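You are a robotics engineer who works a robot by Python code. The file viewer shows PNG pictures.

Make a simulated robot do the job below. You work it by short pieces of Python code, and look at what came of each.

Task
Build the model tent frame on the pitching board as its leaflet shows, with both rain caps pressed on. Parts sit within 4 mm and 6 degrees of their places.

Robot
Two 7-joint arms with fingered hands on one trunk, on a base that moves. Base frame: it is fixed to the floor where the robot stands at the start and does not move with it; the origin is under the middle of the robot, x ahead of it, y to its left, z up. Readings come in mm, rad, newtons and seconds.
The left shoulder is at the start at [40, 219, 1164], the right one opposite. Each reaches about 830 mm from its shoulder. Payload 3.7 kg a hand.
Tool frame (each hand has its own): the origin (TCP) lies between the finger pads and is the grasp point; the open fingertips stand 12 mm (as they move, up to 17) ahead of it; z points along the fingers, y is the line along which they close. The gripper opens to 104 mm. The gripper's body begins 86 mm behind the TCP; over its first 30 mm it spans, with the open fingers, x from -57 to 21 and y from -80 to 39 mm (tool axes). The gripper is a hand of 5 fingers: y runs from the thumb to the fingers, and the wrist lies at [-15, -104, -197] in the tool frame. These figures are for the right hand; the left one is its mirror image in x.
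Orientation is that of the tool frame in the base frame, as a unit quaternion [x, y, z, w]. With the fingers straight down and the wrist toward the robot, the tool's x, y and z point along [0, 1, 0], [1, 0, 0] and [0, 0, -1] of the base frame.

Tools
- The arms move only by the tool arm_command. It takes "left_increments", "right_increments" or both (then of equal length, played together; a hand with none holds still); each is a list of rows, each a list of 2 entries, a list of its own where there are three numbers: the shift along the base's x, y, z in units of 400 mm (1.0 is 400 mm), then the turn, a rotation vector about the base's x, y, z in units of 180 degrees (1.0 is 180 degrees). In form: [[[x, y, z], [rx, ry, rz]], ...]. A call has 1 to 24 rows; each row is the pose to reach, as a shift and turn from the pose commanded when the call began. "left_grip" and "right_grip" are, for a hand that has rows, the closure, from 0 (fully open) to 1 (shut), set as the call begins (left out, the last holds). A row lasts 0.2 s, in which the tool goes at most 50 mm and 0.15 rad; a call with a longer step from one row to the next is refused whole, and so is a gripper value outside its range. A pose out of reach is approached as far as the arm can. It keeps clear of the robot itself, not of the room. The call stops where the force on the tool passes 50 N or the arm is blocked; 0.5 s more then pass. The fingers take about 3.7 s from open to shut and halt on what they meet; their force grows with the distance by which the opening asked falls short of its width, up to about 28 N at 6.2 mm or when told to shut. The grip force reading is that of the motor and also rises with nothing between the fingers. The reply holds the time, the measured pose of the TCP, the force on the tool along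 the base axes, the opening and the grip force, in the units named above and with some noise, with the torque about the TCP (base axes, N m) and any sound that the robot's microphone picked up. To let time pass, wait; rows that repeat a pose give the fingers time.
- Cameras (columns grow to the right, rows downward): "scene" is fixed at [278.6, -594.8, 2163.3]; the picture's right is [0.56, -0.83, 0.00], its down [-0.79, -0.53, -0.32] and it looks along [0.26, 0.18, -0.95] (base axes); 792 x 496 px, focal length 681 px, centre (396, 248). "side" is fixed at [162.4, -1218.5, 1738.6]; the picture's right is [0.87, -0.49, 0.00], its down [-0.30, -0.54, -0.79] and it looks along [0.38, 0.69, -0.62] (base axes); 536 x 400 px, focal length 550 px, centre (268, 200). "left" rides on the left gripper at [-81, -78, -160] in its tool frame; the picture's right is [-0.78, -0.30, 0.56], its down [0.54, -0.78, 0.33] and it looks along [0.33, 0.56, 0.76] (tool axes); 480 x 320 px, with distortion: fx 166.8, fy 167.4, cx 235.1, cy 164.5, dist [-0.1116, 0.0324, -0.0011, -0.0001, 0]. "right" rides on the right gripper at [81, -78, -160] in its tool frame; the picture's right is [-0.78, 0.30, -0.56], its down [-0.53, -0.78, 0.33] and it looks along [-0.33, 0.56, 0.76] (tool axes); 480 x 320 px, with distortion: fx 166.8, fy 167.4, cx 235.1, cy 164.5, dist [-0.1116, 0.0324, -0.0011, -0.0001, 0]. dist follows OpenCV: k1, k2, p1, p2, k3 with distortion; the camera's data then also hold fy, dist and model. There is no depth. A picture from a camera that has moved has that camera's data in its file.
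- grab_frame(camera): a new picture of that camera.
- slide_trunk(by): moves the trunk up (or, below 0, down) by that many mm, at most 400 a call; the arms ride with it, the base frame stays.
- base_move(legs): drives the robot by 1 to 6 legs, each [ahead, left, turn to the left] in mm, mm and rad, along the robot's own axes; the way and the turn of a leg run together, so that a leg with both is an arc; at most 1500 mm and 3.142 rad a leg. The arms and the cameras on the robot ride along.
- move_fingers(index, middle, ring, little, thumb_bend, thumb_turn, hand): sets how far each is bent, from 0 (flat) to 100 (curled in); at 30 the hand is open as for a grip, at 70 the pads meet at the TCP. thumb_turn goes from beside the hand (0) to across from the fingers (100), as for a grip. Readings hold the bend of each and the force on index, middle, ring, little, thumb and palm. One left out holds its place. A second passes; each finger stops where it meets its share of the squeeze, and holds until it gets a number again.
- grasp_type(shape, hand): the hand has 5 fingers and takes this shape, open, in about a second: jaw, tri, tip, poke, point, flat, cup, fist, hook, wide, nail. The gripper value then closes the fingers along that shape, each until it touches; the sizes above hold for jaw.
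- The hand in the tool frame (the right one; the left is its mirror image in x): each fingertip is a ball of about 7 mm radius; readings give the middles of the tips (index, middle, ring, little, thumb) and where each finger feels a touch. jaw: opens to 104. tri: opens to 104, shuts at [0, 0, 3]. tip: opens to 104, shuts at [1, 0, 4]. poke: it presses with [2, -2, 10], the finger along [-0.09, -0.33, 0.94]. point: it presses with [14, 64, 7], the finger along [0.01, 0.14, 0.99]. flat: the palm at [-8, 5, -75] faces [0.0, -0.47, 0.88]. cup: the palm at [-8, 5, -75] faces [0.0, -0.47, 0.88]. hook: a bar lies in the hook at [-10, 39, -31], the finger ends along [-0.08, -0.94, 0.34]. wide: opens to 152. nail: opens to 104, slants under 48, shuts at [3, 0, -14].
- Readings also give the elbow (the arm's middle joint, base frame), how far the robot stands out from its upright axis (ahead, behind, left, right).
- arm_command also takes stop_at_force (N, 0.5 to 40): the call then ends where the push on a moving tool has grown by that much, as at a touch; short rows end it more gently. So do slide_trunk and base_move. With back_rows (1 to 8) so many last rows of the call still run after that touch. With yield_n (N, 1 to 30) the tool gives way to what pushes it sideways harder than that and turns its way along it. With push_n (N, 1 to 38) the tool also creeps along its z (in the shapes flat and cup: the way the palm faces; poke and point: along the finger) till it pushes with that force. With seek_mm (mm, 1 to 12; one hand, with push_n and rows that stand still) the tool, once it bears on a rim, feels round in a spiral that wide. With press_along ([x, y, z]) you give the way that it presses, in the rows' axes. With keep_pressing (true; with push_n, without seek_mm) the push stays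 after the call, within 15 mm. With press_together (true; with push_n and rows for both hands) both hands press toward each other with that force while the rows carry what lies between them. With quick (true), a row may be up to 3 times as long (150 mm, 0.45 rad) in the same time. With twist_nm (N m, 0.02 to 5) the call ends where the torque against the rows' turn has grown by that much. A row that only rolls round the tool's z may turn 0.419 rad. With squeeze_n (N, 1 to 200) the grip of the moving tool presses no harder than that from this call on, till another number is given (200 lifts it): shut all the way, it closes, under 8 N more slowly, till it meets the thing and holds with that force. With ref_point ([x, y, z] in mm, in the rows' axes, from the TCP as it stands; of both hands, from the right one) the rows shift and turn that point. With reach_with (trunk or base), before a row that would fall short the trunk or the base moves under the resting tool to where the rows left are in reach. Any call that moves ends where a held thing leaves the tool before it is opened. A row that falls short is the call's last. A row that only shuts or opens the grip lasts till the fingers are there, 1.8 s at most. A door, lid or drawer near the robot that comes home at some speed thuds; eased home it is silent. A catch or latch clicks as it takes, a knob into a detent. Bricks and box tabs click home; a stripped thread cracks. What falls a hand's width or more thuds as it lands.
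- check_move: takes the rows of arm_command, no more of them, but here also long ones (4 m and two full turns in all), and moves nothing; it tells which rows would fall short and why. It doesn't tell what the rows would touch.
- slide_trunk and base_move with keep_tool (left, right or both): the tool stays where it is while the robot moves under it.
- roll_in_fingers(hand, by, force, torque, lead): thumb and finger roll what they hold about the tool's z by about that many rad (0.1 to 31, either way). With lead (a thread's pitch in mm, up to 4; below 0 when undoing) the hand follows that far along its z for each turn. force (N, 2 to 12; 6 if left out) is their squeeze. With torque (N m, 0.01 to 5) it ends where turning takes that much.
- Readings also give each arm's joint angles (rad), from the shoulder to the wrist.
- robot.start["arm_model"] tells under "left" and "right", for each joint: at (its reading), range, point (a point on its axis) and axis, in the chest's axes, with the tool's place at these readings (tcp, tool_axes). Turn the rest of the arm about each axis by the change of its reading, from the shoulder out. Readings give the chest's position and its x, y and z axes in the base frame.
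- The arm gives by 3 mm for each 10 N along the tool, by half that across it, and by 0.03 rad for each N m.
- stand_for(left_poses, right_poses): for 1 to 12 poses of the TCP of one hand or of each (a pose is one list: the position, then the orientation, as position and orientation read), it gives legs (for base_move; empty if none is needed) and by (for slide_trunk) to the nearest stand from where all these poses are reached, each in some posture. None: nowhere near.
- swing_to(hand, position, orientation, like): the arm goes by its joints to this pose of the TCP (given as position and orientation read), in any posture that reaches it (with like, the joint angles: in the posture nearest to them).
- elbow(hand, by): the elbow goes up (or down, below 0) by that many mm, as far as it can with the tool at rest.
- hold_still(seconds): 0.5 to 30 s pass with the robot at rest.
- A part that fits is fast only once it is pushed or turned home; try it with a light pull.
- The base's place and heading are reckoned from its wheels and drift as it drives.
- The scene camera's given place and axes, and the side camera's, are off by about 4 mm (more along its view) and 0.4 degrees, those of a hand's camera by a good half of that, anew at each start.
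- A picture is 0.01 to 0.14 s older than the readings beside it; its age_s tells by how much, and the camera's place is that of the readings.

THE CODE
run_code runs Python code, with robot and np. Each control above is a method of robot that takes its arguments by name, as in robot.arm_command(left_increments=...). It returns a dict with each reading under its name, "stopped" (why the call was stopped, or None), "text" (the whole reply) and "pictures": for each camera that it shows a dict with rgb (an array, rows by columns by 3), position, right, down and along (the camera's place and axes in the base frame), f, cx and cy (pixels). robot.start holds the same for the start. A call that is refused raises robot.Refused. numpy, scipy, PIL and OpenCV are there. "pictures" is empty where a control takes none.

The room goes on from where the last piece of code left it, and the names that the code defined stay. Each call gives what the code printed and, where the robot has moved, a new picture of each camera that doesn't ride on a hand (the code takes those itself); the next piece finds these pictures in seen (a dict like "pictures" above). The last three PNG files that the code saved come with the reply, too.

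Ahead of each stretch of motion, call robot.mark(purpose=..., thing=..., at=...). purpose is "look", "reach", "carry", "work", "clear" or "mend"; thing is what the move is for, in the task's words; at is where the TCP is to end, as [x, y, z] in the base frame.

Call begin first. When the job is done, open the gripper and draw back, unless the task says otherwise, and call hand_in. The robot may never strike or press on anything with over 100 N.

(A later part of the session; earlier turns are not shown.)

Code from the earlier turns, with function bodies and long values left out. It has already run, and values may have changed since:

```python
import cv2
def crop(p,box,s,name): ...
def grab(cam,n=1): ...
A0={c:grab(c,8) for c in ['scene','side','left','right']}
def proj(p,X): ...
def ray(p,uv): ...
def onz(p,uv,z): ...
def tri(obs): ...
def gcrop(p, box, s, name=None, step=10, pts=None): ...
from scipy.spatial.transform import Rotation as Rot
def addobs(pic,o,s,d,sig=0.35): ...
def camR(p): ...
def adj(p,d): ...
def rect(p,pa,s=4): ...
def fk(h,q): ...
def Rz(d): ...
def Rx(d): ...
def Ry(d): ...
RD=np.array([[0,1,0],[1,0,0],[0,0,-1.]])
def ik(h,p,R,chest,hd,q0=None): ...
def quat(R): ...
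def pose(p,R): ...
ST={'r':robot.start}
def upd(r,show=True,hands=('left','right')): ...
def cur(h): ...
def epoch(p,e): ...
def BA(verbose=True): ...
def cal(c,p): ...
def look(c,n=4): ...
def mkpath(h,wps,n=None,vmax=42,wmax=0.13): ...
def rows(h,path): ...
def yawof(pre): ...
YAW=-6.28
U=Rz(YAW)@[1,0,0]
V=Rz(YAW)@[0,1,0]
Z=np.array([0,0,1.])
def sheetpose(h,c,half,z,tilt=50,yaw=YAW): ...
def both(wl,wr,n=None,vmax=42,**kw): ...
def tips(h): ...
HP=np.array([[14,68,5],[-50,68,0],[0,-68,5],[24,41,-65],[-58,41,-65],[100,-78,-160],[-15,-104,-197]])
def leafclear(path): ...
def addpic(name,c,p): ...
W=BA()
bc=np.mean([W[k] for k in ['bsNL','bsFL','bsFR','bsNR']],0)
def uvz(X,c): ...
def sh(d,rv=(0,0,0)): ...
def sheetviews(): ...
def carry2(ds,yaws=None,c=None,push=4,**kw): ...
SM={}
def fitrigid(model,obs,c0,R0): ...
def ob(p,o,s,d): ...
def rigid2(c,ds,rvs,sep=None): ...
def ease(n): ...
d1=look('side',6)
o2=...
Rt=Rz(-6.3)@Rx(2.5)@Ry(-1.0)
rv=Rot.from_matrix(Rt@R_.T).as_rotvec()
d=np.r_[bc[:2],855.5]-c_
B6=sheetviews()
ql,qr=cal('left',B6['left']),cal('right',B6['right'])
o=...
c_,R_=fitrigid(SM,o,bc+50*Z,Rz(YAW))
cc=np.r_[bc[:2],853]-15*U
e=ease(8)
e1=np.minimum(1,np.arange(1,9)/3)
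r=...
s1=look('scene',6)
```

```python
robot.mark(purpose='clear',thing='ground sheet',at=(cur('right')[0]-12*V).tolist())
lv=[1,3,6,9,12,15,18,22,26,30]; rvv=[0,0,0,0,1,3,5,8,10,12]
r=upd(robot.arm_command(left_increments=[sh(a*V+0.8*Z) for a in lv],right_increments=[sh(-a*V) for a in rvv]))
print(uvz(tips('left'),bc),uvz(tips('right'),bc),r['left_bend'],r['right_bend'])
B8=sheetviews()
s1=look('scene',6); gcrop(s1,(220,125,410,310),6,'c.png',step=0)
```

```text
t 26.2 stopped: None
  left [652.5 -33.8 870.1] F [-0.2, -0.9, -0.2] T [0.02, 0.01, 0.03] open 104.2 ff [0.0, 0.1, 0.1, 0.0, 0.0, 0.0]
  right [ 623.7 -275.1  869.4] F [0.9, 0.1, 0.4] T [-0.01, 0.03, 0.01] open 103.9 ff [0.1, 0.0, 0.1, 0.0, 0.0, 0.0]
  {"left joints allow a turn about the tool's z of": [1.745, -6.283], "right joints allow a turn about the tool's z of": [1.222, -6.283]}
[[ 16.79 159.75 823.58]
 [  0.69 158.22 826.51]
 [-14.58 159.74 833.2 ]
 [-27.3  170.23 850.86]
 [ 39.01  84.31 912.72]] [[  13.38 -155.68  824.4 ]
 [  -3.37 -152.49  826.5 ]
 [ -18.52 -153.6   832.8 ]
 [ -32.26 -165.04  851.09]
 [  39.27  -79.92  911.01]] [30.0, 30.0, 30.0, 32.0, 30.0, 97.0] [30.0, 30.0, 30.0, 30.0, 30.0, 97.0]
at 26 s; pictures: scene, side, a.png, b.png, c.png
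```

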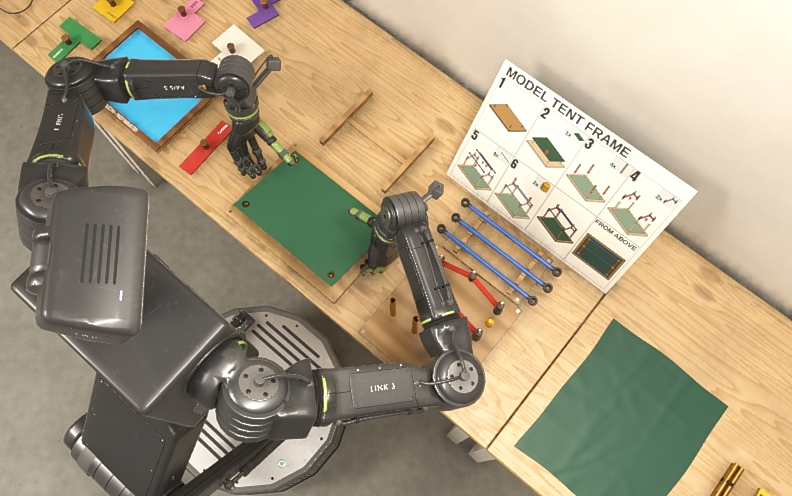

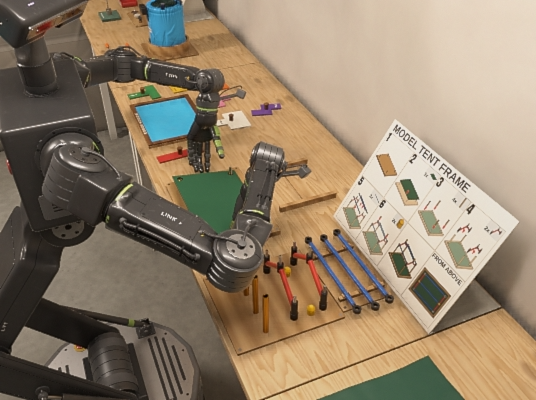

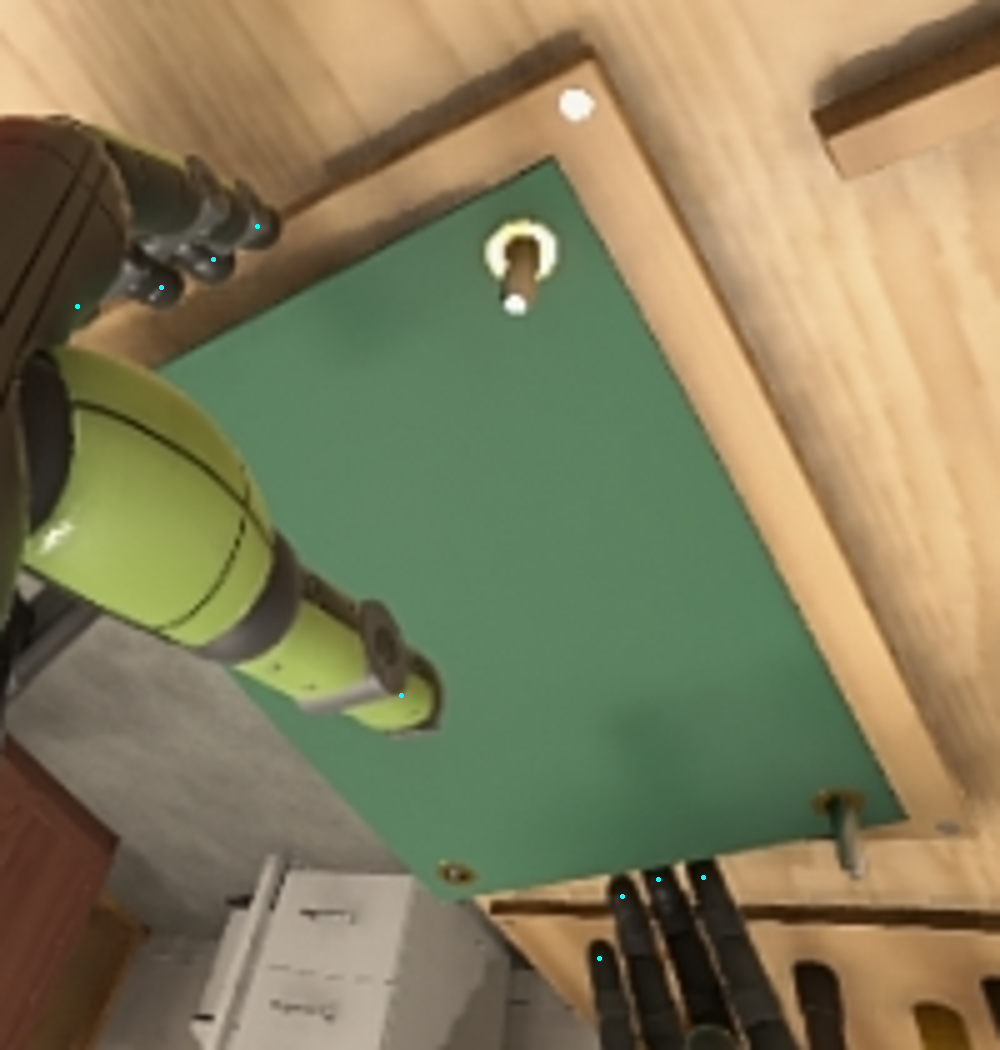

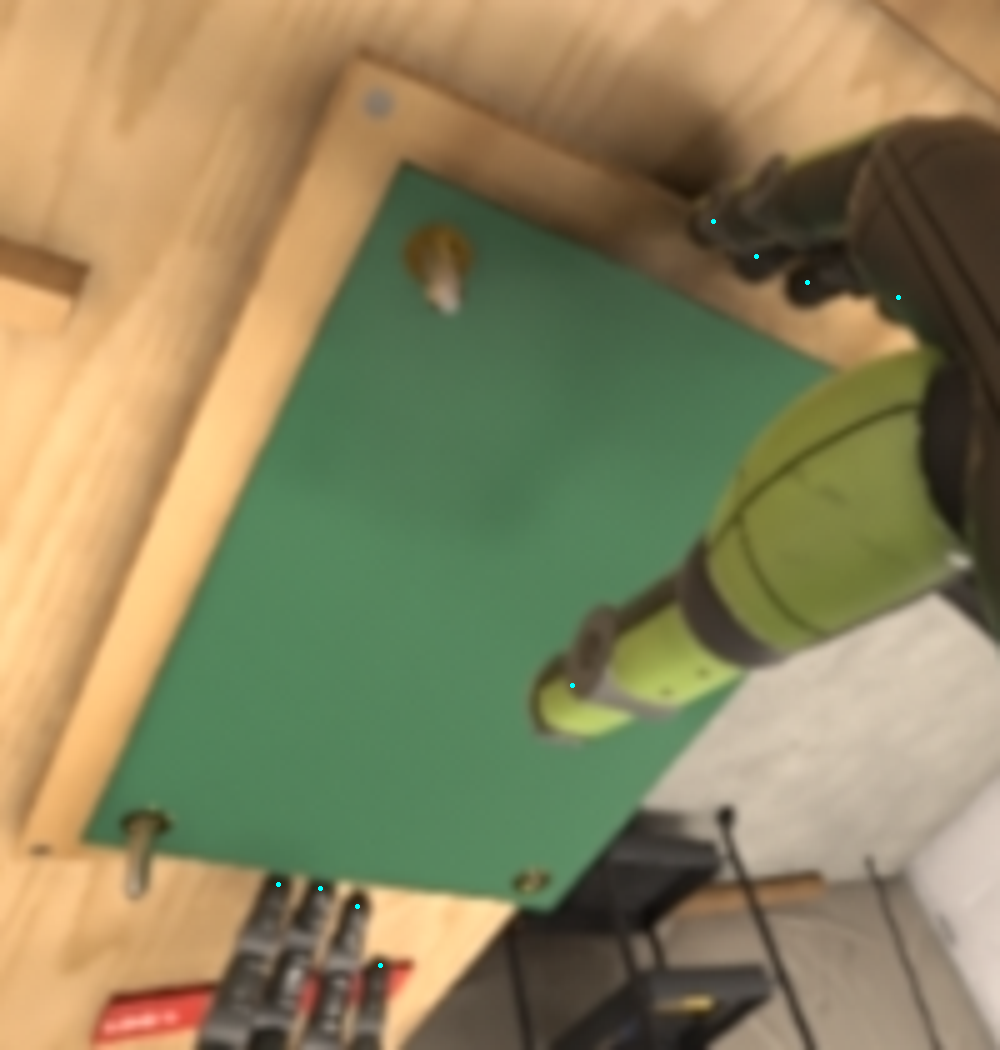

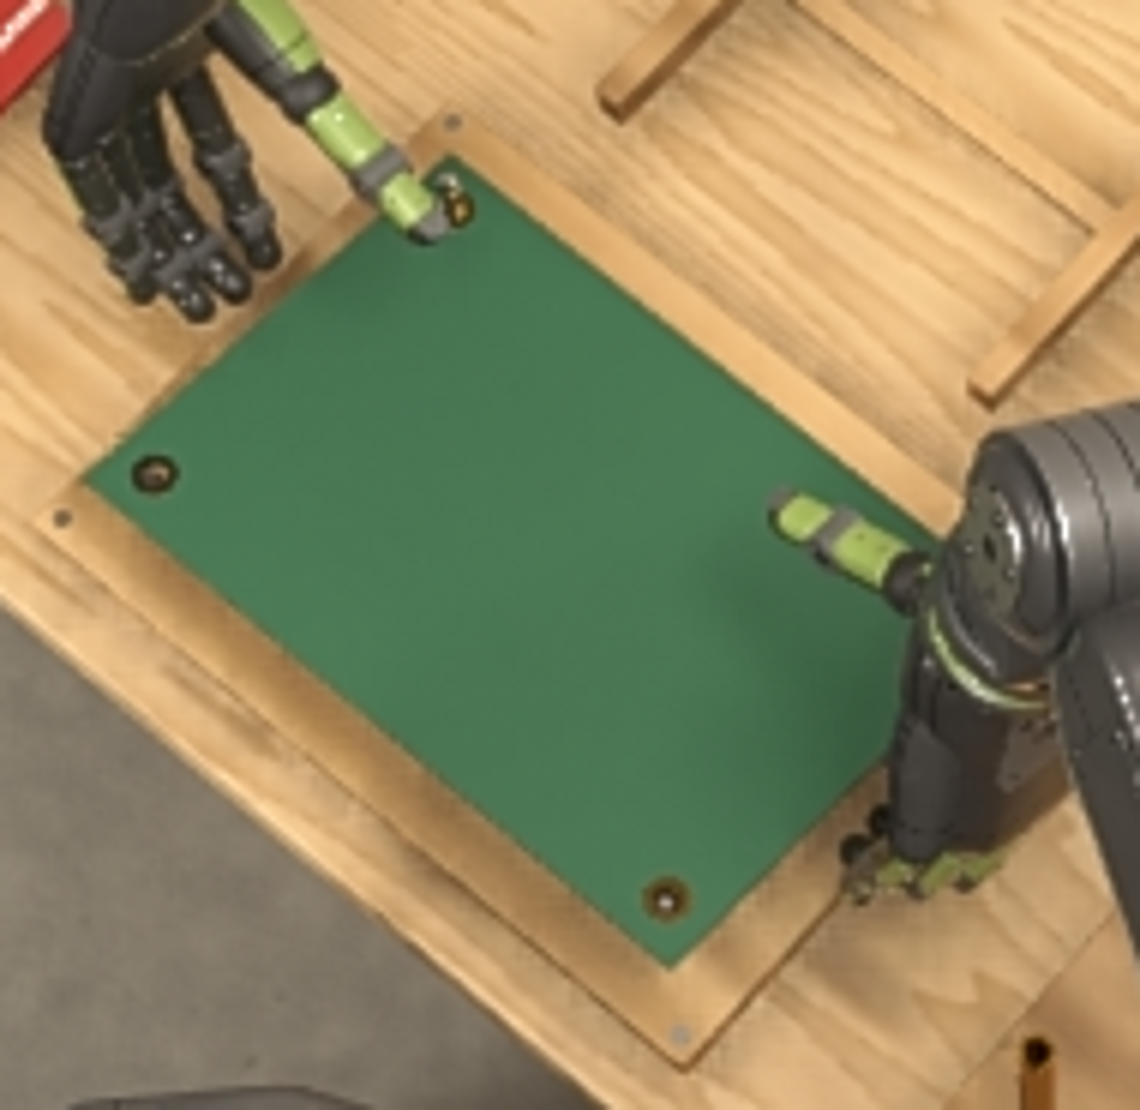

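```python
addpic('left8','left',B8['left']); addpic('right8','right',B8['right'])
addobs('left8',(180,110),5,dict(bsFL=(576,103),bsFR=(948,826),ptFL=(514,303),ptFR=(855,873)),0.3)
addobs('right8',(100,110),5,dict(bsFR=(378,103),bsFL=(40,849),ptFR=(449,304),ptFL=(134,891)),0.3)
addobs('left5',(180,110),5,dict(bsFR=(903,730)),0.3); addobs('right5',(100,110),5,dict(bsFR=(413,15),bsFL=(66,747)),0.3)
W=BA(); bc=np.mean([W[k] for k in ['bsNL','bsFL','bsFR','bsNR']],0)
for k in ['bs','pb','pt']: print(k,yawof(k))
ql,qr=ST['pp']['left8'],ST['pp']['right8']; s1=look('scene',1)
o=ob(ql,(180,110),5,dict(hFL=(521,253),cFL=(553,156),hFR=(838,801),cFR=(909,820),hNR=(456,873),cNR=(438,900)))+ob(qr,(100,110),5,dict(hFR=(438,256),cFR=(404,162),hFL=(146,822),cFL=(81,840),hNL=(533,881),cNL=(552,911)))+ob(s1,(220,125),6,dict(hNL=(155,474),hNR=(666,899),cNL=(83,481),cNR=(671,969),cFL=(452,154)))
c_,R_=fitrigid(SM,o,bc+20*Z,Rz(YAW))
print(uvz(c_,bc),{k:uvz(c_+R_@v,bc).round(1) for k,v in SM.items() if k[0]=='h'})
for k in W:
    if k[0] in 'PgeC' or k[:2] in('ts','rs','pt'): print(k,W[k],uvz(W[k],bc))
```

```text
rms 0.5463775157880488
[[ 0.1  -0.03 -0.08  0.92 -0.7  -0.15]
 [ 0.62  0.24 -0.93 -0.23  0.16  0.16]
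 [-1.49  0.22  0.23  0.09 -0.45  0.66]
 [-0.64 -0.18  0.66 -0.3  -0.06 -0.02]] {0: array([ 0.4 ,  2.55, -3.1 ]), 1: array([0., 0., 0.])}
scene0 0.13 []
side0 0.18 []
left0 0.24 [('ptFL', array([-1.1, -0.4]))]
right0 0.3 []
left1 0.18 []
right1 0.26 []
left2 0.29 [('cFR', array([-0.2, -1. ]))]
right2 0.27 []
left5 0.05 []
right5 0.2 []
left8 0.16 []
right8 0.28 []
bs (np.float64(-6.386810094858063), np.float64(-6.380520504437891), np.float64(203.60991972183498), np.float64(293.92795152715865), array([ 614.07, -153.33,  815.49]))
pb (np.float64(-6.318220277734505), np.float64(-6.246626401854435), np.float64(149.9487405890104), np.float64(239.79824118415644), array([ 613.79, -153.3 ,  815.69]))
pt (np.float64(-6.168588923116076), np.float64(-6.345026505881089), np.float64(150.1972281276421), np.float64(238.75461980498773), array([ 613.48, -153.75,  844.52]))
fit rms 0.28 c [ 614.09 -152.86  832.34] rot deg [-0.05  9.16 -0.07]
[ -0.04   0.46 832.34] {'hNL': array([-73.9, 120.6, 844.7]), 'hFL': array([ 74.2, 120.4, 820.8]), 'hFR': array([  73.9, -119.6,  821. ]), 'hNR': array([ -74.1, -119.4,  844.9])}
C1 [ 641.9  -456.82  829.89] [  60.86 -298.63  829.89]
C2 [ 628.22 -579.88  829.18] [  60.72 -422.44  829.18]
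P1b [ 536.73 -408.04  808.98] [ -49.02 -261.65  808.98]
P1t [ 537.5  -407.43  917.41] [ -48.32 -260.96  917.41]
P2b [ 530.7  -463.49  808.52] [ -48.95 -317.43  808.52]
P2t [ 531.31 -463.    917.4 ] [ -48.39 -316.86  917.4 ]
P3b [ 524.61 -518.9   806.9 ] [ -48.94 -373.16  806.9 ]
P3t [ 525.13 -518.64  917.41] [ -48.45 -372.85  917.41]
P4b [ 518.31 -574.89  807.93] [ -49.08 -429.51  807.93]
P4t [ 518.81 -574.4   917.39] [ -48.64 -428.97  917.39]
e1L [ 742.34 -392.    824.28] [ 153.6  -223.21  824.28]
e1R [ 713.66 -629.39  824.28] [ 151.06 -462.31  824.28]
e2L [ 780.38 -403.82  824.28] [ 192.7  -230.8   824.28]
e2R [ 753.7  -641.46  824.28] [ 192.19 -469.93  824.28]
e3L [ 820.37 -402.94  824.3 ] [ 232.37 -225.55  824.3 ]
e3R [ 793.71 -640.4   824.27] [ 231.84 -464.5   824.27]
g1L [ 605.71 -424.49  877.55] [  21.35 -270.45  877.55]
g1M [ 597.85 -498.31  926.55] [  21.61 -344.68  926.55]
g1R [ 589.13 -573.04  877.5 ] [  21.12 -419.92  877.5 ]
g2L [ 675.17 -432.52  877.53] [  91.27 -270.83  877.53]
g2M [ 667.48 -506.41  926.51] [  91.7  -345.13  926.51]
g2R [ 659.36 -580.78  877.56] [  91.77 -419.93  877.56]
ptFL [701.27 -42.91 843.8 ] [ 74.59 119.3  843.8 ]
ptFR [ 675.01 -280.73  844.32] [  74.51 -119.97  844.32]
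ptNL [552.07 -27.3  845.83] [-75.41 118.49 845.83]
ptNR [ 525.56 -264.06  844.14] [ -75.87 -119.75  844.14]
rsNL [ 723.31 -420.08  806.65] [ 137.76 -253.2   806.65]
rsNR [ 703.51 -602.8   806.4 ] [ 138.07 -436.99  806.4 ]
tsFL [ 705.65 -403.4   808.27] [ 118.38 -238.55  808.27]
tsFR [ 682.2  -615.36  808.26] [ 118.26 -451.81  808.26]
tsNL [ 473.35 -376.88  808.29] [-115.43 -237.6   808.29]
tsNR [ 449.47 -589.79  808.27] [-115.87 -451.84  808.27]
at 26 s; pictures: none, as the robot has not moved
```

```python
YAW=-6.35; U=Rz(YAW)@[1,0,0]; V=Rz(YAW)@[0,1,0]; bc=np.array([613.9,-153.35,815.5])
def B(u,v,z): return np.r_[bc[:2],0]+u*U+v*V+z*Z
def go(h,wps,n=None,vmax=42,grip=None,show=True,**kw):
    if grip is not None: kw[h+'_grip']=grip
    return upd(robot.arm_command(**{h+'_increments':rows(h,mkpath(h,wps,n,vmax))},**kw),show,[h])
p,R=cur('left'); off=p-tips('left')[1]
wl=[(B(-5,150,872)+off,R),(B(-35,75,885)+off,R),(B(-60,5,857)+off,R)]
print(robot.check_move(left_increments=rows('left',wl+[(B(-62,5,826)+off,R)]))['text'])
robot.mark(purpose='work',thing='ground sheet',at=(B(-62,5,827)+off).tolist())
r=go('left',wl,vmax=30)
r=go('left',[(B(-62,5,822)+off,R)],n=8,stop_at_force=6)
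print(uvz(tips('left'),bc))
B9=sheetviews()
s1=look('scene',6); gcrop(s1,(220,125,410,310),6,'c.png',step=0)
```

```text
every row is in reach
left fingertips at the last pose, as now bent (base frame): [[569.0, -142.0, 822.0], [552.0, -142.0, 826.0], [538.0, -138.0, 832.0], [527.0, -127.0, 850.0], [583.0, -219.0, 911.0]]
t 29.2 stopped: None
  left [ 574.  -179.9  898.9] F [0.5, 0.0, 0.1] T [-0.01, 0.01, -0.01] open 104.2 ff [0.1, 0.0, 0.0, 0.0, 0.1, 0.0]
  {"left joints allow a turn about the tool's z of": [4.363, -5.934]}
t 30.5 stopped: stopped in row 4 (left hand): the force on the tool changed by as much as was asked; the commanded pose now lies on the row's line, as far along as the tool got
  left [ 574.7 -178.7  891.9] F [-0.2, -0.5, -0.7] T [0.0, 0.01, 0.02] open 104.2 ff [0.1, 0.0, 0.1, 0.1, 0.0, 0.0]
  {"left joints allow a turn about the tool's z of": [4.363, -6.109], 'stopped in row 4 (left hand)': "the force on the tool changed by as much as was asked; the commanded pose now lies on the row's line, as far along as the tool got"}
[[-44.64   5.51 846.25]
 [-60.84   4.96 848.31]
 [-76.11   6.46 855.  ]
 [-88.84  16.94 872.66]
 [-22.43 -68.91 934.52]]
at 30 s; pictures: scene, side, a.png, b.png, c.png
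```

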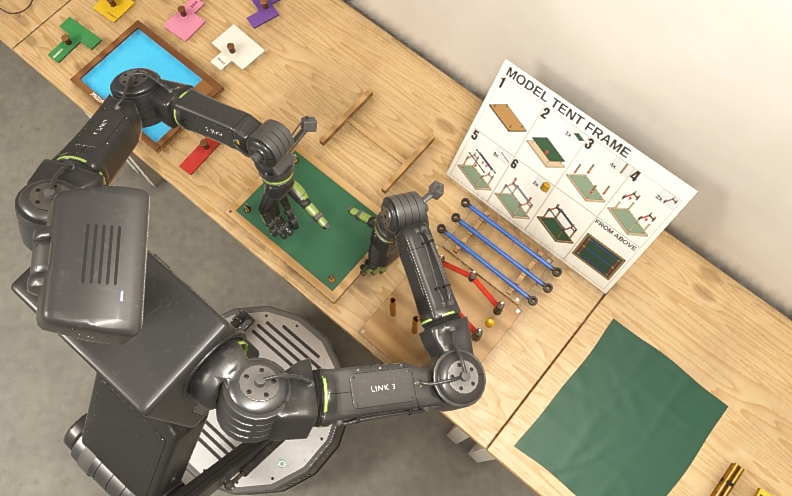

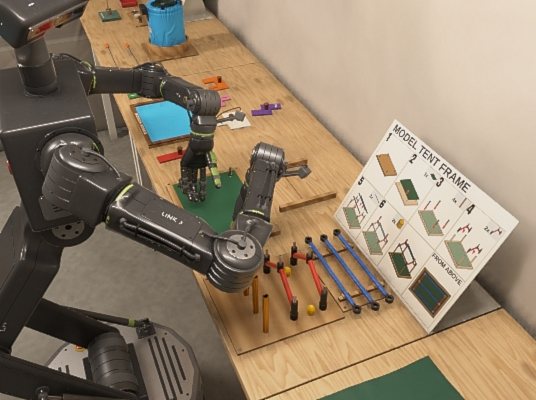

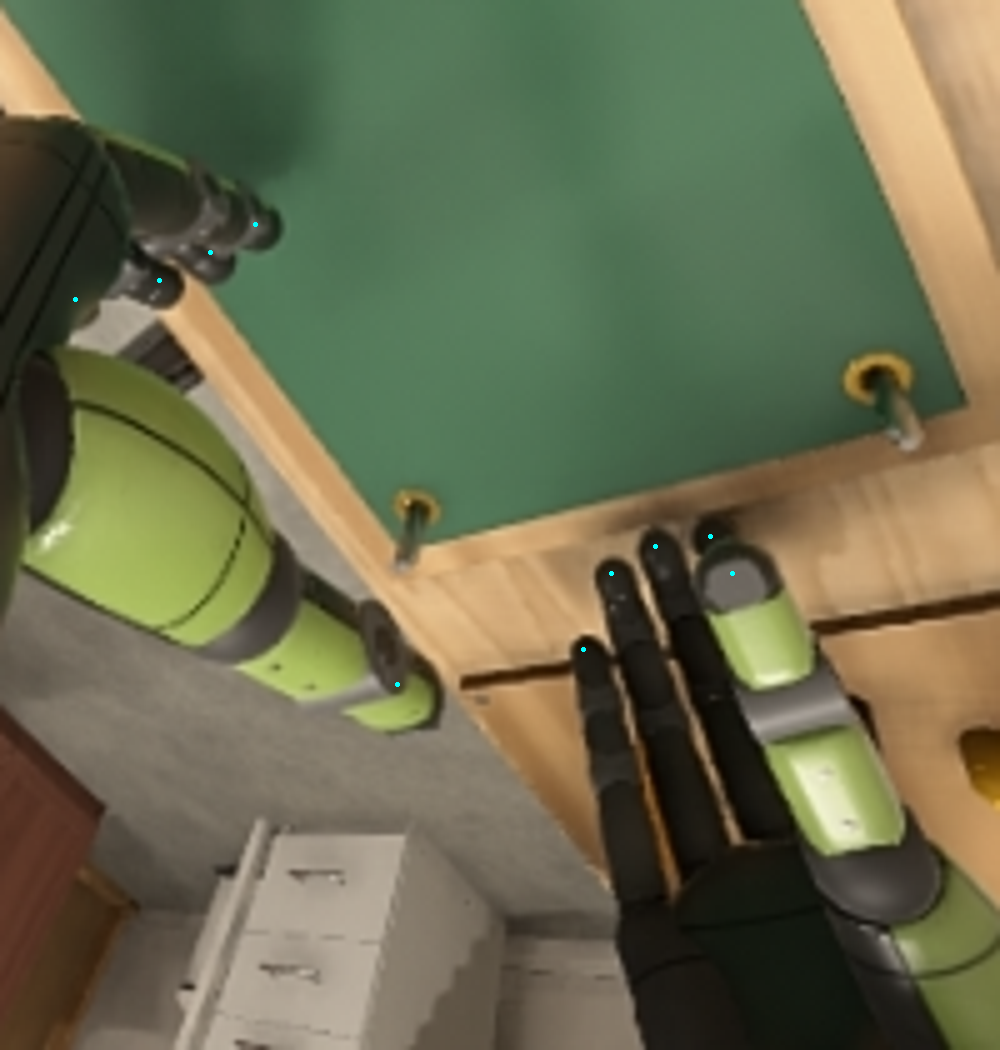

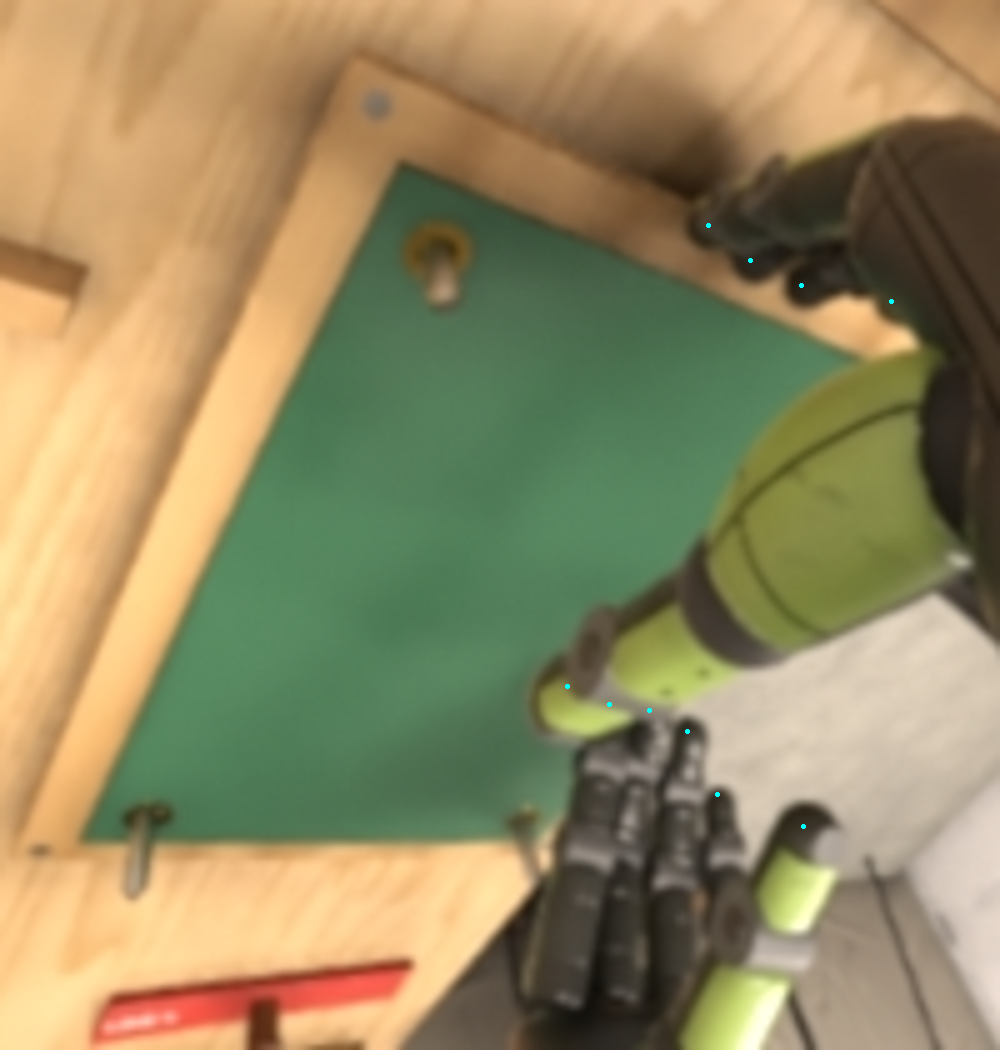

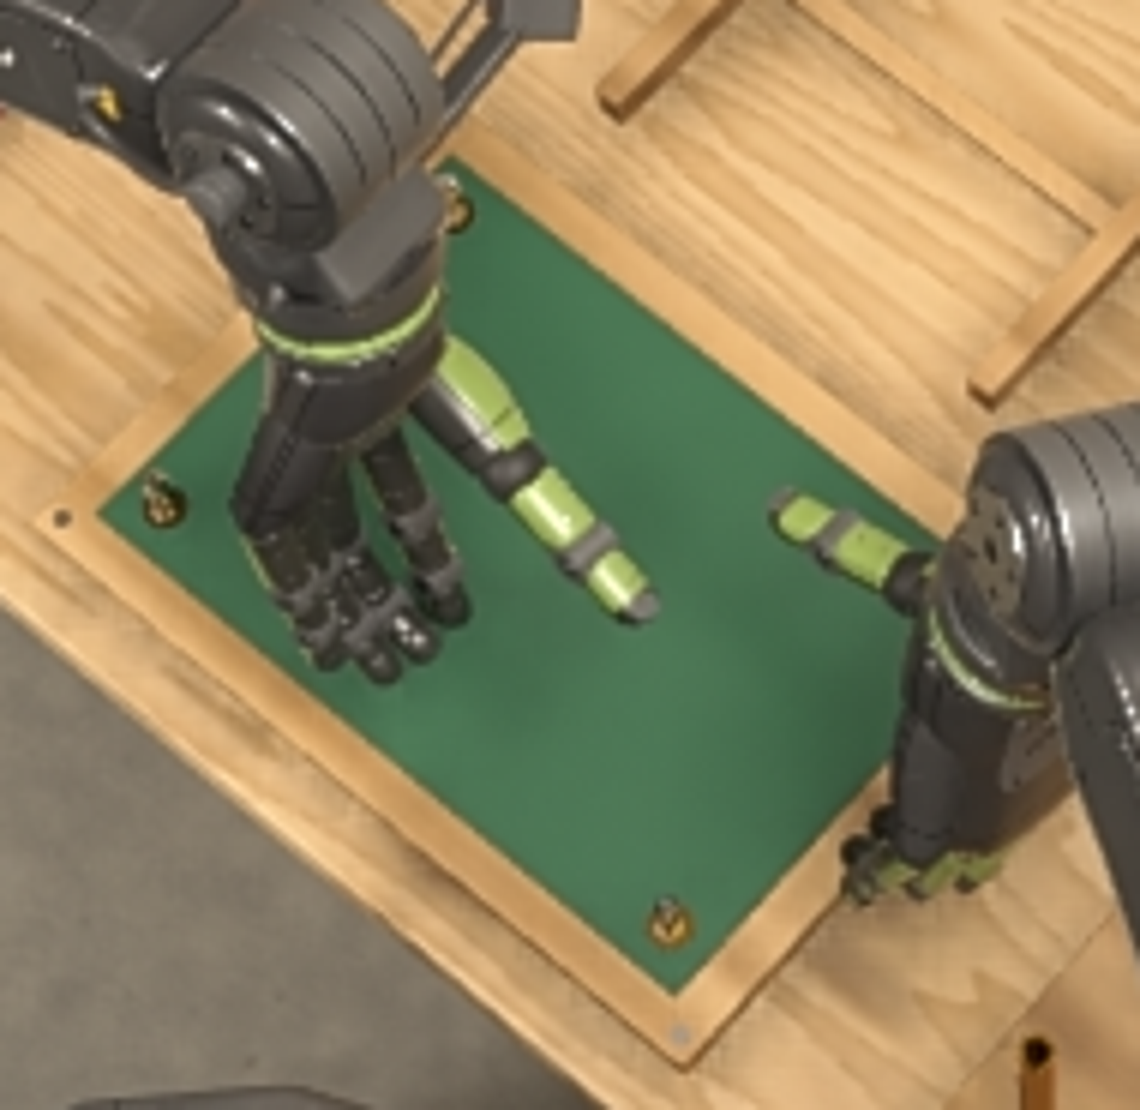

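```python
def RH(psi,pitch=0): return Rz(YAW+psi)@Ry(-pitch)@RD
TC={h:Rot.from_quat(robot.start[h+'_orientation']).as_matrix().T@camR(A0[h]) for h in ['left','right']}
def simcam(h,p,R):
    q=dict(A0[h]); q['position']=p+R@np.array([81 if h=='right' else -81,-78,-160]); M=R@TC[h]; q['right'],q['down'],q['along']=M.T; return q
pts=[B(u,v,z) for z in [830,1030] for u,v in [(-75,120),(75,120),(75,-120),(-75,-120)]]+[W['P1t']]
chest=np.array(ST['r']['chest position'])
for psi,pit,tc in [(-30,0,(-30,285,910)),(-40,20,(0,255,950)),(-35,15,(-5,275,940)),(-25,20,(15,280,950))]:
    R=RH(psi,pit); q=simcam('left',B(*tc),R); qq,e,pp=ik('left',B(*tc),R,chest,-6.4,ST['r']['left_joint angles'])
    print(psi,pit,uvz(q['position'],bc),proj(q,pts).round().astype(int).tolist(),qq,round(e,1))
wr=[(B(25,-150,960),Rz(10)@Rx(-15)@cur('right')[1]),(B(45,-225,1000),RH(0)),(B(-48,-261,960),RH(90)),(B(-48,-261,908),RH(90)),(B(-48,-261,965),RH(90))]
print(robot.check_move(right_increments=rows('right',wr+[(B(75,120,920),RH(90)),(B(-75,120,920),RH(90)),(B(75,-120,920),RH(90)),(B(-48,-429,908),RH(90)),(B(-75,-120,920),RH(90))]))['text'])
print(robot.check_move(right_increments=rows('right',wr[:2]+[(B(21,-345,900),RH(0)),(B(10,-200,1060),RH(60)),(B(0,120,1040),RH(90)),(B(0,-120,1040),RH(90)),(B(232,-345,822),RH(0)),(B(0,0,1060),RH(0)),(B(-75,0,975),RH(0))]))['text'])
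```

```text
-30 0 [-138.05  253.85 1070.  ] [[351, 122], [269, 103], [327, 8], [450, -33], [365, -154], [194, -6], [356, -424], [13137, -23968], [1063, -1026]] [-0.23  2.1  -0.34  2.32 -2.14  0.19 -2.4 ] 0.0
-40 20 [-150.13  275.24 1073.67] [[368, 169], [286, 158], [327, 84], [405, 65], [321, 27], [224, 79], [292, 2], [429, -134], [407, -22]] [-0.03  1.97 -0.5   2.28 -2.33 -0.1  -2.45] 0.0
-35 15 [-147.1   275.62 1074.36] [[371, 153], [289, 139], [335, 62], [429, 38], [339, -9], [227, 53], [306, -43], [688, -538], [482, -116]] [-0.    2.   -0.53  2.29 -2.29 -0.01 -2.42] 0.0
-25 20 [-135.26  260.69 1073.67] [[418, 177], [319, 147], [388, 62], [641, -10], [436, -44], [262, 49], [385, -90], [6123, -6261], [1367, -746]] [ 0.67  1.77 -1.04  2.33 -2.36  0.27 -2.4 ] 0.0
right hand would fall short: row 3, 4, 5, 6, 7, 8, 9, 10 (row 3: joint 3, 7 at its end (1 is at the shoulder); short by 53.0 mm and 2.339 rad; another posture of the arm reaches the last pose; with reach_with the robot looks for a place from which the rows are in reach)
right fingertips at the last pose, as now bent (base frame): [[527.0, -205.0, 917.0], [544.0, -207.0, 916.0], [560.0, -207.0, 919.0], [575.0, -212.0, 939.0], [520.0, -323.0, 918.0]]
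right hand would fall short: row 5, 6, 7, 9 (row 5: joint 5, 7 at its end (1 is at the shoulder); short by 134.0 mm and 2.409 rad; another posture of the arm reaches the last pose; with reach_with the robot looks for a place from which the rows are in reach)
right fingertips at the last pose, as now bent (base frame): [[599.0, -145.0, 972.0], [597.0, -162.0, 971.0], [596.0, -178.0, 974.0], [592.0, -194.0, 994.0], [481.0, -138.0, 973.0]]
at 30 s; pictures: scene, side
```

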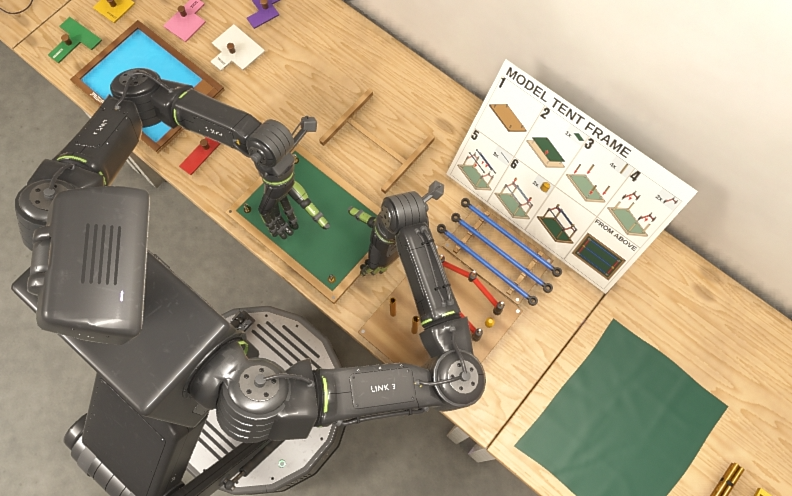

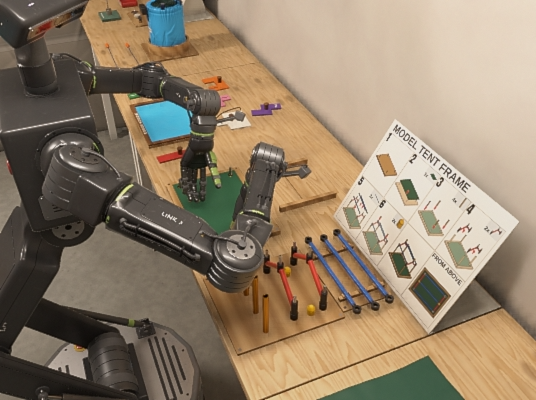

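```python
def rows(h,path):
    p0,R0=cur(h); out=[]; prev=np.zeros(3)
    for p,R in path:
        rv=Rot.from_matrix(R@R0.T).as_rotvec(); a=np.linalg.norm(rv)
        if a>1e-6:
            alt=rv*(a-2*np.pi)/a
            if np.linalg.norm(alt-prev)<np.linalg.norm(rv-prev): rv=alt
        prev=rv; out.append([((p-p0)/400).tolist(),(rv/np.pi).tolist()])
    return out
print(robot.check_move(right_increments=rows('right',wr+[(B(75,120,920),RH(90)),(B(-75,120,920),RH(90)),(B(75,-120,920),RH(90)),(B(-48,-429,908),RH(90)),(B(-75,-120,920),RH(90))]))['text'])
print(robot.check_move(right_increments=rows('right',wr[:2]+[(B(21,-345,900),RH(0)),(B(10,-200,1060),RH(60)),(B(0,120,1040),RH(90)),(B(0,-120,1040),RH(90)),(B(232,-345,822),RH(0)),(B(0,0,1060),RH(0)),(B(-75,0,975),RH(0))]))['text'])
p,R=cur('left')
wl=[(p+70*Z+40*V+10*U,R),(B(0,255,950),RH(-45,22))]
print(robot.check_move(left_increments=rows('left',mkpath('left',wl)))['text'],len(mkpath('left',wl)),len(mkpath('right',wr[:3],wmax=.145)))
```

```text
right hand would fall short: row 7, 8 (row 7: the arm would meet the other arm; short by 129.0 mm and 0.0 rad; another posture of the arm reaches the last pose; with reach_with the robot looks for a place from which the rows are in reach)
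right fingertips at the last pose, as now bent (base frame): [[527.0, -205.0, 917.0], [544.0, -207.0, 916.0], [560.0, -207.0, 919.0], [575.0, -212.0, 939.0], [520.0, -323.0, 918.0]]
right hand would fall short: row 5, 6, 9 (row 5: the arm would meet the other arm; short by 167.0 mm and 0.297 rad; another posture of the arm reaches the last pose; with reach_with the robot looks for a place from which the rows are in reach)
right fingertips at the last pose, as now bent (base frame): [[599.0, -145.0, 972.0], [597.0, -162.0, 971.0], [596.0, -178.0, 974.0], [592.0, -194.0, 994.0], [481.0, -138.0, 973.0]]
left hand would fall short: row 22 (row 22: joint 7 at its end (1 is at the shoulder); short by 4.0 mm and 0.087 rad; another posture of the arm reaches the last pose; with reach_with the robot looks for a place from which the rows are in reach)
left fingertips at the last pose, as now bent (base frame): [[672.0, 53.0, 971.0], [686.0, 63.0, 970.0], [699.0, 73.0, 974.0], [704.0, 91.0, 989.0], [609.0, 142.0, 928.0]] 24 27
at 30 s; pictures: scene, side
```

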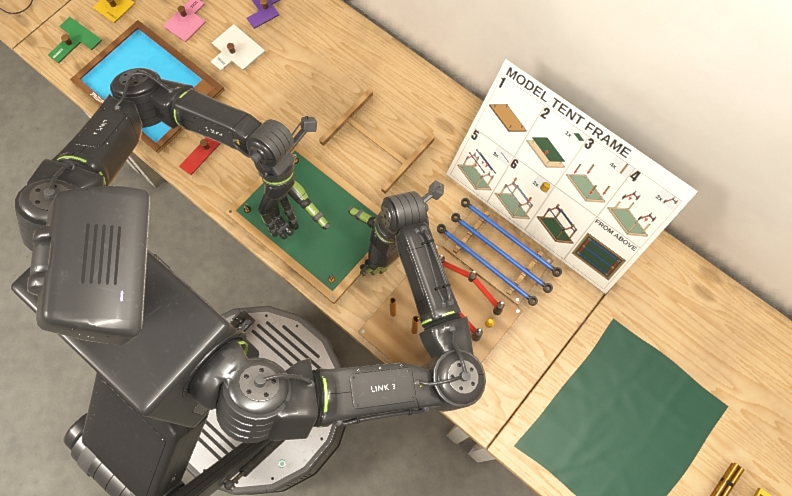

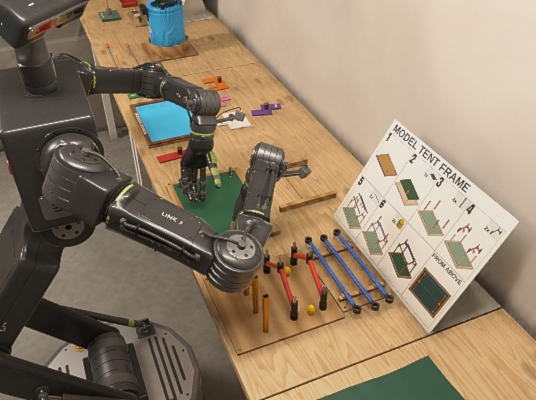

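```python
p,R=cur('left')
wl=[(p+70*Z+40*V+15*U,R),(B(5,290,945),RH(-42,10))]
q=simcam('left',*wl[-1]); print(uvz(q['position'],bc),proj(q,pts).round().astype(int).tolist())
pr_,Rr_=cur('right')
wr=[(pr_+80*Z-10*V,Rz(12)@Rx(-10)@Rr_),(B(50,-215,1000),RH(-5)),(B(-25,-255,980),RH(60))]
pl=mkpath('left',wl,24); pr=mkpath('right',wr,24,wmax=.145)
kw=dict(left_increments=rows('left',pl),right_increments=rows('right',pr))
ck=robot.check_move(**kw)['text']; print(ck)
rr=Rot.from_matrix([Rr_]+[x[1] for x in pr]); print((rr[1:]*rr[:-1].inv()).magnitude().max())
if ck.startswith('every'):
    robot.mark(purpose='reach',thing='first post of the tent frame',at=B(-48.4,-261,910).tolist())
    upd(robot.grasp_type(shape='tri',hand='right'))
    r=upd(robot.arm_command(**kw,right_grip=0.68))
    print(r['right_fingertips'],r['right_joint angles'],r['left_joint angles'],r['right_elbow'],r['left_elbow'])
    C0={c:grab(c,6) for c in ['left','right']}
    def overlay(c,pc,nm,box=(0,0,480,320),s=3):
        q=cal(c,pc); ks=[k for k in W if (W[k]-q['position'])@q['along']>0.45*np.linalg.norm(W[k]-q['position']) and k[0] not in 'ch']
        gcrop(pc,box,s,nm,step=20,pts=proj(q,[W[k] for k in ks]))
    overlay('left',C0['left'],'a.png'); overlay('right',C0['right'],'b.png')
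```

```text
[-126.93  299.8  1089.02] [[364, 135], [283, 132], [316, 56], [394, 33], [344, -21], [222, 48], [284, -44], [517, -358], [409, -81]]
left hand would fall short: row 22, 23, 24 (row 22: joint 7 at its end (1 is at the shoulder); short by 6.0 mm and 0.07 rad; another posture of the arm reaches the last pose; with reach_with the robot looks for a place from which the rows are in reach)
left fingertips at the last pose, as now bent (base frame): [[685.0, 87.0, 954.0], [699.0, 98.0, 953.0], [711.0, 108.0, 957.0], [718.0, 123.0, 974.0], [613.0, 177.0, 934.0]]
right fingertips at the last pose, as now bent (base frame): [[591.0, -353.0, 977.0], [605.0, -363.0, 976.0], [618.0, -371.0, 979.0], [630.0, -383.0, 999.0], [526.0, -451.0, 978.0]]
0.13367063670657625
at 30 s; pictures: scene, side
```

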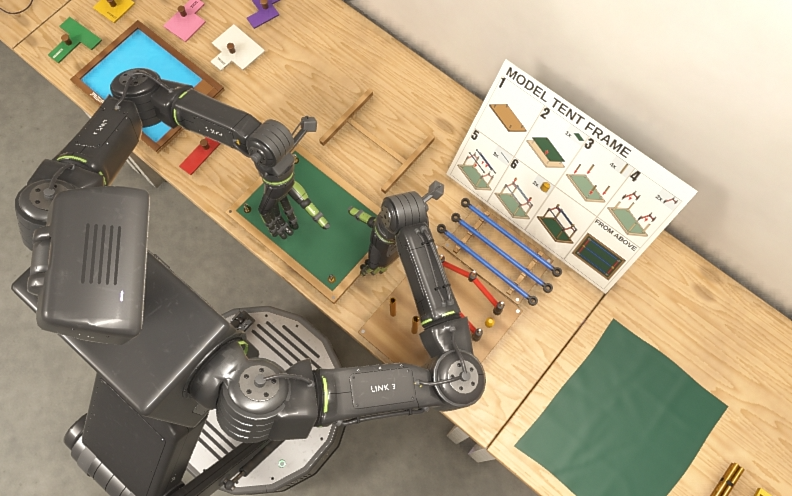

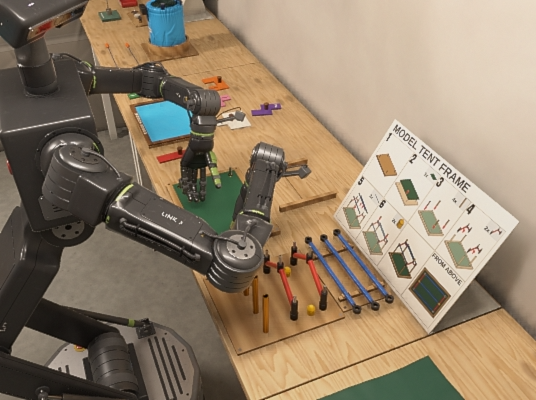

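```python
mask=np.zeros((320,480),np.uint8); cv2.fillPoly(mask,[np.array([(0,200),(95,195),(180,130),(230,140),(240,160),(240,215),(272,245),(255,262),(185,225),(130,320),(0,320)])],1)
mask[[0,-1]]=1; mask[:,[0,-1]]=1; DT=cv2.distanceTransform(1-mask,cv2.DIST_L2,3)
pts=[B(u,v,z) for z in [820,990] for u,v in [(-75,120),(75,120),(75,-120),(-75,-120)]]+[B(0,120,1050),B(0,-120,1050),W['P1t']]
HPL=HP*[-1,1,1]; rng=np.random.default_rng(0); res=[]
for i in range(20000):
    psi,pit,ro=rng.uniform(-60,40),rng.uniform(0,45),rng.uniform(-60,40); R=Rz(YAW+psi)@Ry(-pit)@Rx(ro)@RD
    cp=B(rng.uniform(-170,-90),rng.uniform(230,320),rng.uniform(1030,1100)); p=cp-R@[-81,-78,-160]
    hp=uvz(HPL@R.T+p,bc)
    if hp[:,1].min()<240 or hp[:,2].min()<880: continue
    if np.linalg.norm(hp[-1]-[-338,198,1161])<290: continue
    q=simcam('left',p,R); X=np.array(pts)-cp
    if ((X@q['along'])/np.linalg.norm(X,axis=1)).min()<0.5: continue
    uv=proj(q,pts)
    if (uv<0).any() or (uv>=[479,319]).any(): continue
    m=DT[uv[:,1].astype(int),uv[:,0].astype(int)].min()
    if m<12: continue
    res.append((Rot.from_matrix(R@cur('left')[1].T).magnitude(),m,psi,pit,ro,p,R))
res.sort(key=lambda x:x[0]); print(len(res))
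for x in res[:12]:
    qq,e,pp=ik('left',x[5],x[6],chest,-6.4,ST['r']['left_joint angles']); print(np.array(x[:5]),uvz(x[5],bc),uvz(simcam('left',x[5],x[6])['position'],bc),qq,round(e,1),uvz(pp[3],bc))
```

```text
4
[  1.88  16.24  -0.15   4.62 -45.77] [-46.06 260.64 934.47] [-137.31  319.02 1097.28] [-0.06  2.02 -0.79  2.24 -2.08 -0.42 -1.9 ] 0.0 [-318.07  486.78 1288.43]
[  1.91  18.15   8.59  12.14 -54.2 ] [-46.38 253.89 932.84] [-167.21  318.96 1072.17] [ 0.33  1.86 -1.22  2.27 -1.88 -0.5  -2.22] 0.0 [-355.75  504.53 1234.33]
[  2.14  13.37  -7.14  19.17 -38.06] [-43.73 262.99 915.38] [-169.82  313.93 1055.92] [ 0.21  1.86 -1.05  2.21 -2.11 -0.43 -2.28] 0.0 [-345.02  503.89 1238.74]
[  2.31  18.15 -12.1   28.56 -30.63] [-21.79 269.59 970.45] [-169.95  313.44 1090.32] [ 0.4   1.94 -1.08  2.25 -2.15 -0.42 -2.3 ] 0.0 [-368.3   497.69 1256.56]
at 30 s; pictures: none, as the robot has not moved
```

```python
p,R=cur('left')
for psi,pit,ro,cp in [(-15,12,-30,(-125,290,1090)),(-20,15,-20,(-115,285,1090)),(-5,8,-40,(-120,300,1090)),(-25,20,-15,(-110,280,1090)),(-30,10,0,(-100,270,1090))]:
    Rr=Rz(YAW+psi)@Ry(-pit)@Rx(ro)@RD; pp=B(*cp)-Rr@[-81,-78,-160]
    wl=[(p+70*Z+40*V+15*U,R),(pp,Rr)]
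    print(psi,pit,ro,uvz(pp,bc),'minv',uvz(HPL@Rr.T+pp,bc)[:,1].min().round(),proj(simcam('left',pp,Rr),pts).round().astype(int).tolist())
    print('   ',robot.check_move(left_increments=rows('left',mkpath('left',wl,24)))['text'][:160])
```

```text
-15 12 -30 [-17.89 251.1  931.07] minv 220.0 [[331, 216], [273, 166], [341, 126], [402, 154], [375, 129], [273, 89], [362, 55], [485, 58], [321, 49], [439, 5], [451, 83]]
    left hand would fall short: row 23, 24 (row 23: joint 7 at its end (1 is at the shoulder); short by 3.0 mm and 0.035 rad; another posture of the arm reaches the
-20 15 -20 [  6.42 263.57 938.2 ] minv 227.0 [[363, 210], [292, 166], [356, 111], [437, 128], [402, 110], [279, 87], [369, 31], [595, -37], [324, 35], [481, -71], [509, 25]]
    left hand would fall short: row 24 (row 24: joint 7 at its end (1 is at the shoulder); short by 4.0 mm and 0.07 rad; another posture of the arm reaches the last
-5 8 -40 [-22.4  250.51 927.92] minv 231.0 [[317, 231], [272, 171], [345, 147], [396, 188], [383, 158], [293, 95], [384, 84], [496, 116], [351, 68], [470, 54], [457, 132]]
    every row is in reach
left fingertips at the last pose, as now bent (base frame): [[675.0, 80.0, 939.0], [680.0, 92.0, 928.0], [685.0, 106.0, 921.0], [685.0, 13
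-25 20 -15 [ 26.4  257.03 951.75] minv 216.0 [[383, 217], [300, 177], [360, 114], [451, 122], [412, 110], [278, 100], [360, 37], [589, -53], [318, 46], [448, -55], [507, 13]]
    left hand would fall short: row 24 (row 24: joint 7 at its end (1 is at the shoulder); short by 4.0 mm and 0.087 rad; another posture of the arm reaches the las
-30 10 0 [ 31.09 287.85 945.98] minv 242.0 [[410, 160], [313, 135], [369, 46], [541, -3], [465, 16], [273, 58], [374, -84], [2788, -2504], [311, -28], [1078, -1310], [1138, -725]]
    every row is in reach
left fingertips at the last pose, as now bent (base frame): [[720.0, 90.0, 955.0], [731.0, 103.0, 954.0], [741.0, 116.0, 958.0], [744.0, 1
at 30 s; pictures: scene, side
```

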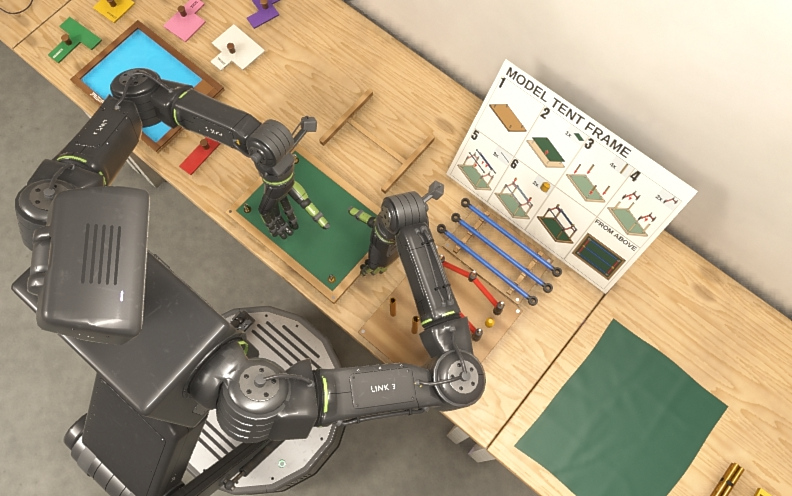

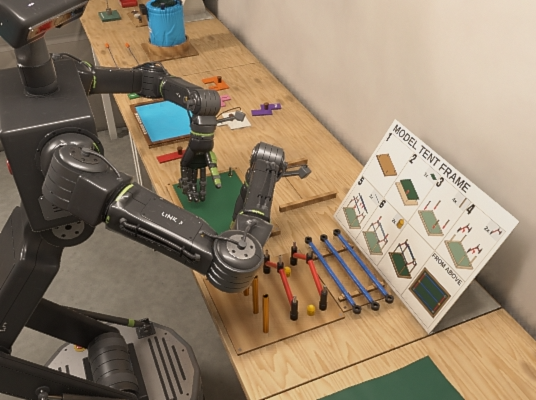

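```python
p,R=cur('left')
for psi in [-9,-7,-5]:
    Rr=Rz(YAW+psi)@Ry(-8)@Rx(-40)@RD; pp=B(-115,305,1085)-Rr@[-81,-78,-160]
    wl=[(p+70*Z+40*V+15*U,R),(pp,Rr)]
    pl=mkpath('left',wl,20); pl+=[pl[-1]]*4
    kw=dict(left_increments=rows('left',pl),right_increments=rows('right',pr))
    ck=robot.check_move(**kw)['text']; print(psi,ck[:200])
    if ck.startswith('every'): break
def overlay(c,pc,nm,box=(0,0,480,320),s=3):
    q=cal(c,pc); ks=[k for k in W if (W[k]-q['position'])@q['along']>0.45*np.linalg.norm(W[k]-q['position']) and k[0] not in 'ch']
    gcrop(pc,box,s,nm,step=20,pts=proj(q,[W[k] for k in ks]))
if ck.startswith('every'):
    robot.mark(purpose='reach',thing='first post of the tent frame',at=B(-48.4,-261,910).tolist())
    upd(robot.grasp_type(shape='tri',hand='right'))
    r=upd(robot.arm_command(**kw,right_grip=0.68))
    print(r['right_fingertips'],r['right_joint angles'],r['left_joint angles'],r['right_elbow'],r['left_elbow'])
    C0={c:grab(c,6) for c in ['left','right']}
    overlay('left',C0['left'],'a.png',(220,60,480,290),5); overlay('right',C0['right'],'b.png')
```

```text
-9 left hand would fall short: row 19, 20, 21, 22, 23, 24 (row 19: joint 7 at its end (1 is at the shoulder); short by 5.0 mm and 0.052 rad; another posture of the arm reaches the last pose; with reach_w
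-7 every row is in reach
left fingertips at the last pose, as now bent (base frame): [[677.0, 80.0, 934.0], [683.0, 91.0, 923.0], [688.0, 105.0, 916.0], [689.0, 129.0, 919.0], [566.0, 112.0, 915.0]]
righ
t 31.4 stopped: None
  left [ 574.9 -178.6  892. ] F [-0.1, 0.3, 0.0] T [0.02, -0.01, 0.02] open 104.2 ff [0.0, 0.0, 0.0, 0.1, 0.1, 0.1]
  right [ 623.6 -275.6  869.2] F [0.3, 0.2, 1.0] T [0.0, 0.03, -0.04] open 102.0 ff [0.1, 0.0, 0.0, 0.0, 0.0, 0.1]
t 38.4 stopped: None
  left [622.4  98.6 926.9] F [-0.3, 0.3, 0.2] T [0.01, 0.03, 0.02] open 104.2 ff [0.0, 0.0, 0.0, 0.1, 0.1, 0.2]
  right [ 560.4 -403.3  979.6] F [0.7, 0.6, 0.6] T [0.02, 0.03, -0.02] open 32.2 ff [0.0, 0.1, 0.2, 0.0, 0.0, 0.0]
  {"left joints allow a turn about the tool's z of": [0.0, -6.109], "right joints allow a turn about the tool's z of": [0.698, -3.316]}
[[8.9, 24.3, 4.2], [-7.9, 23.5, 3.9], [-25.0, -7.1, -55.6], [-37.6, -8.2, -62.4], [-0.2, -24.2, 3.9]] [1.534, 1.433, -1.484, 2.265, 1.749, -0.981, -0.255] [2.316, 1.93, -2.557, 2.182, -1.328, 0.59, -3.016] [278.4, -673.1, 1160.9] [270.3, 384.0, 1081.8]
at 38 s; pictures: scene, side, a.png, b.png
```

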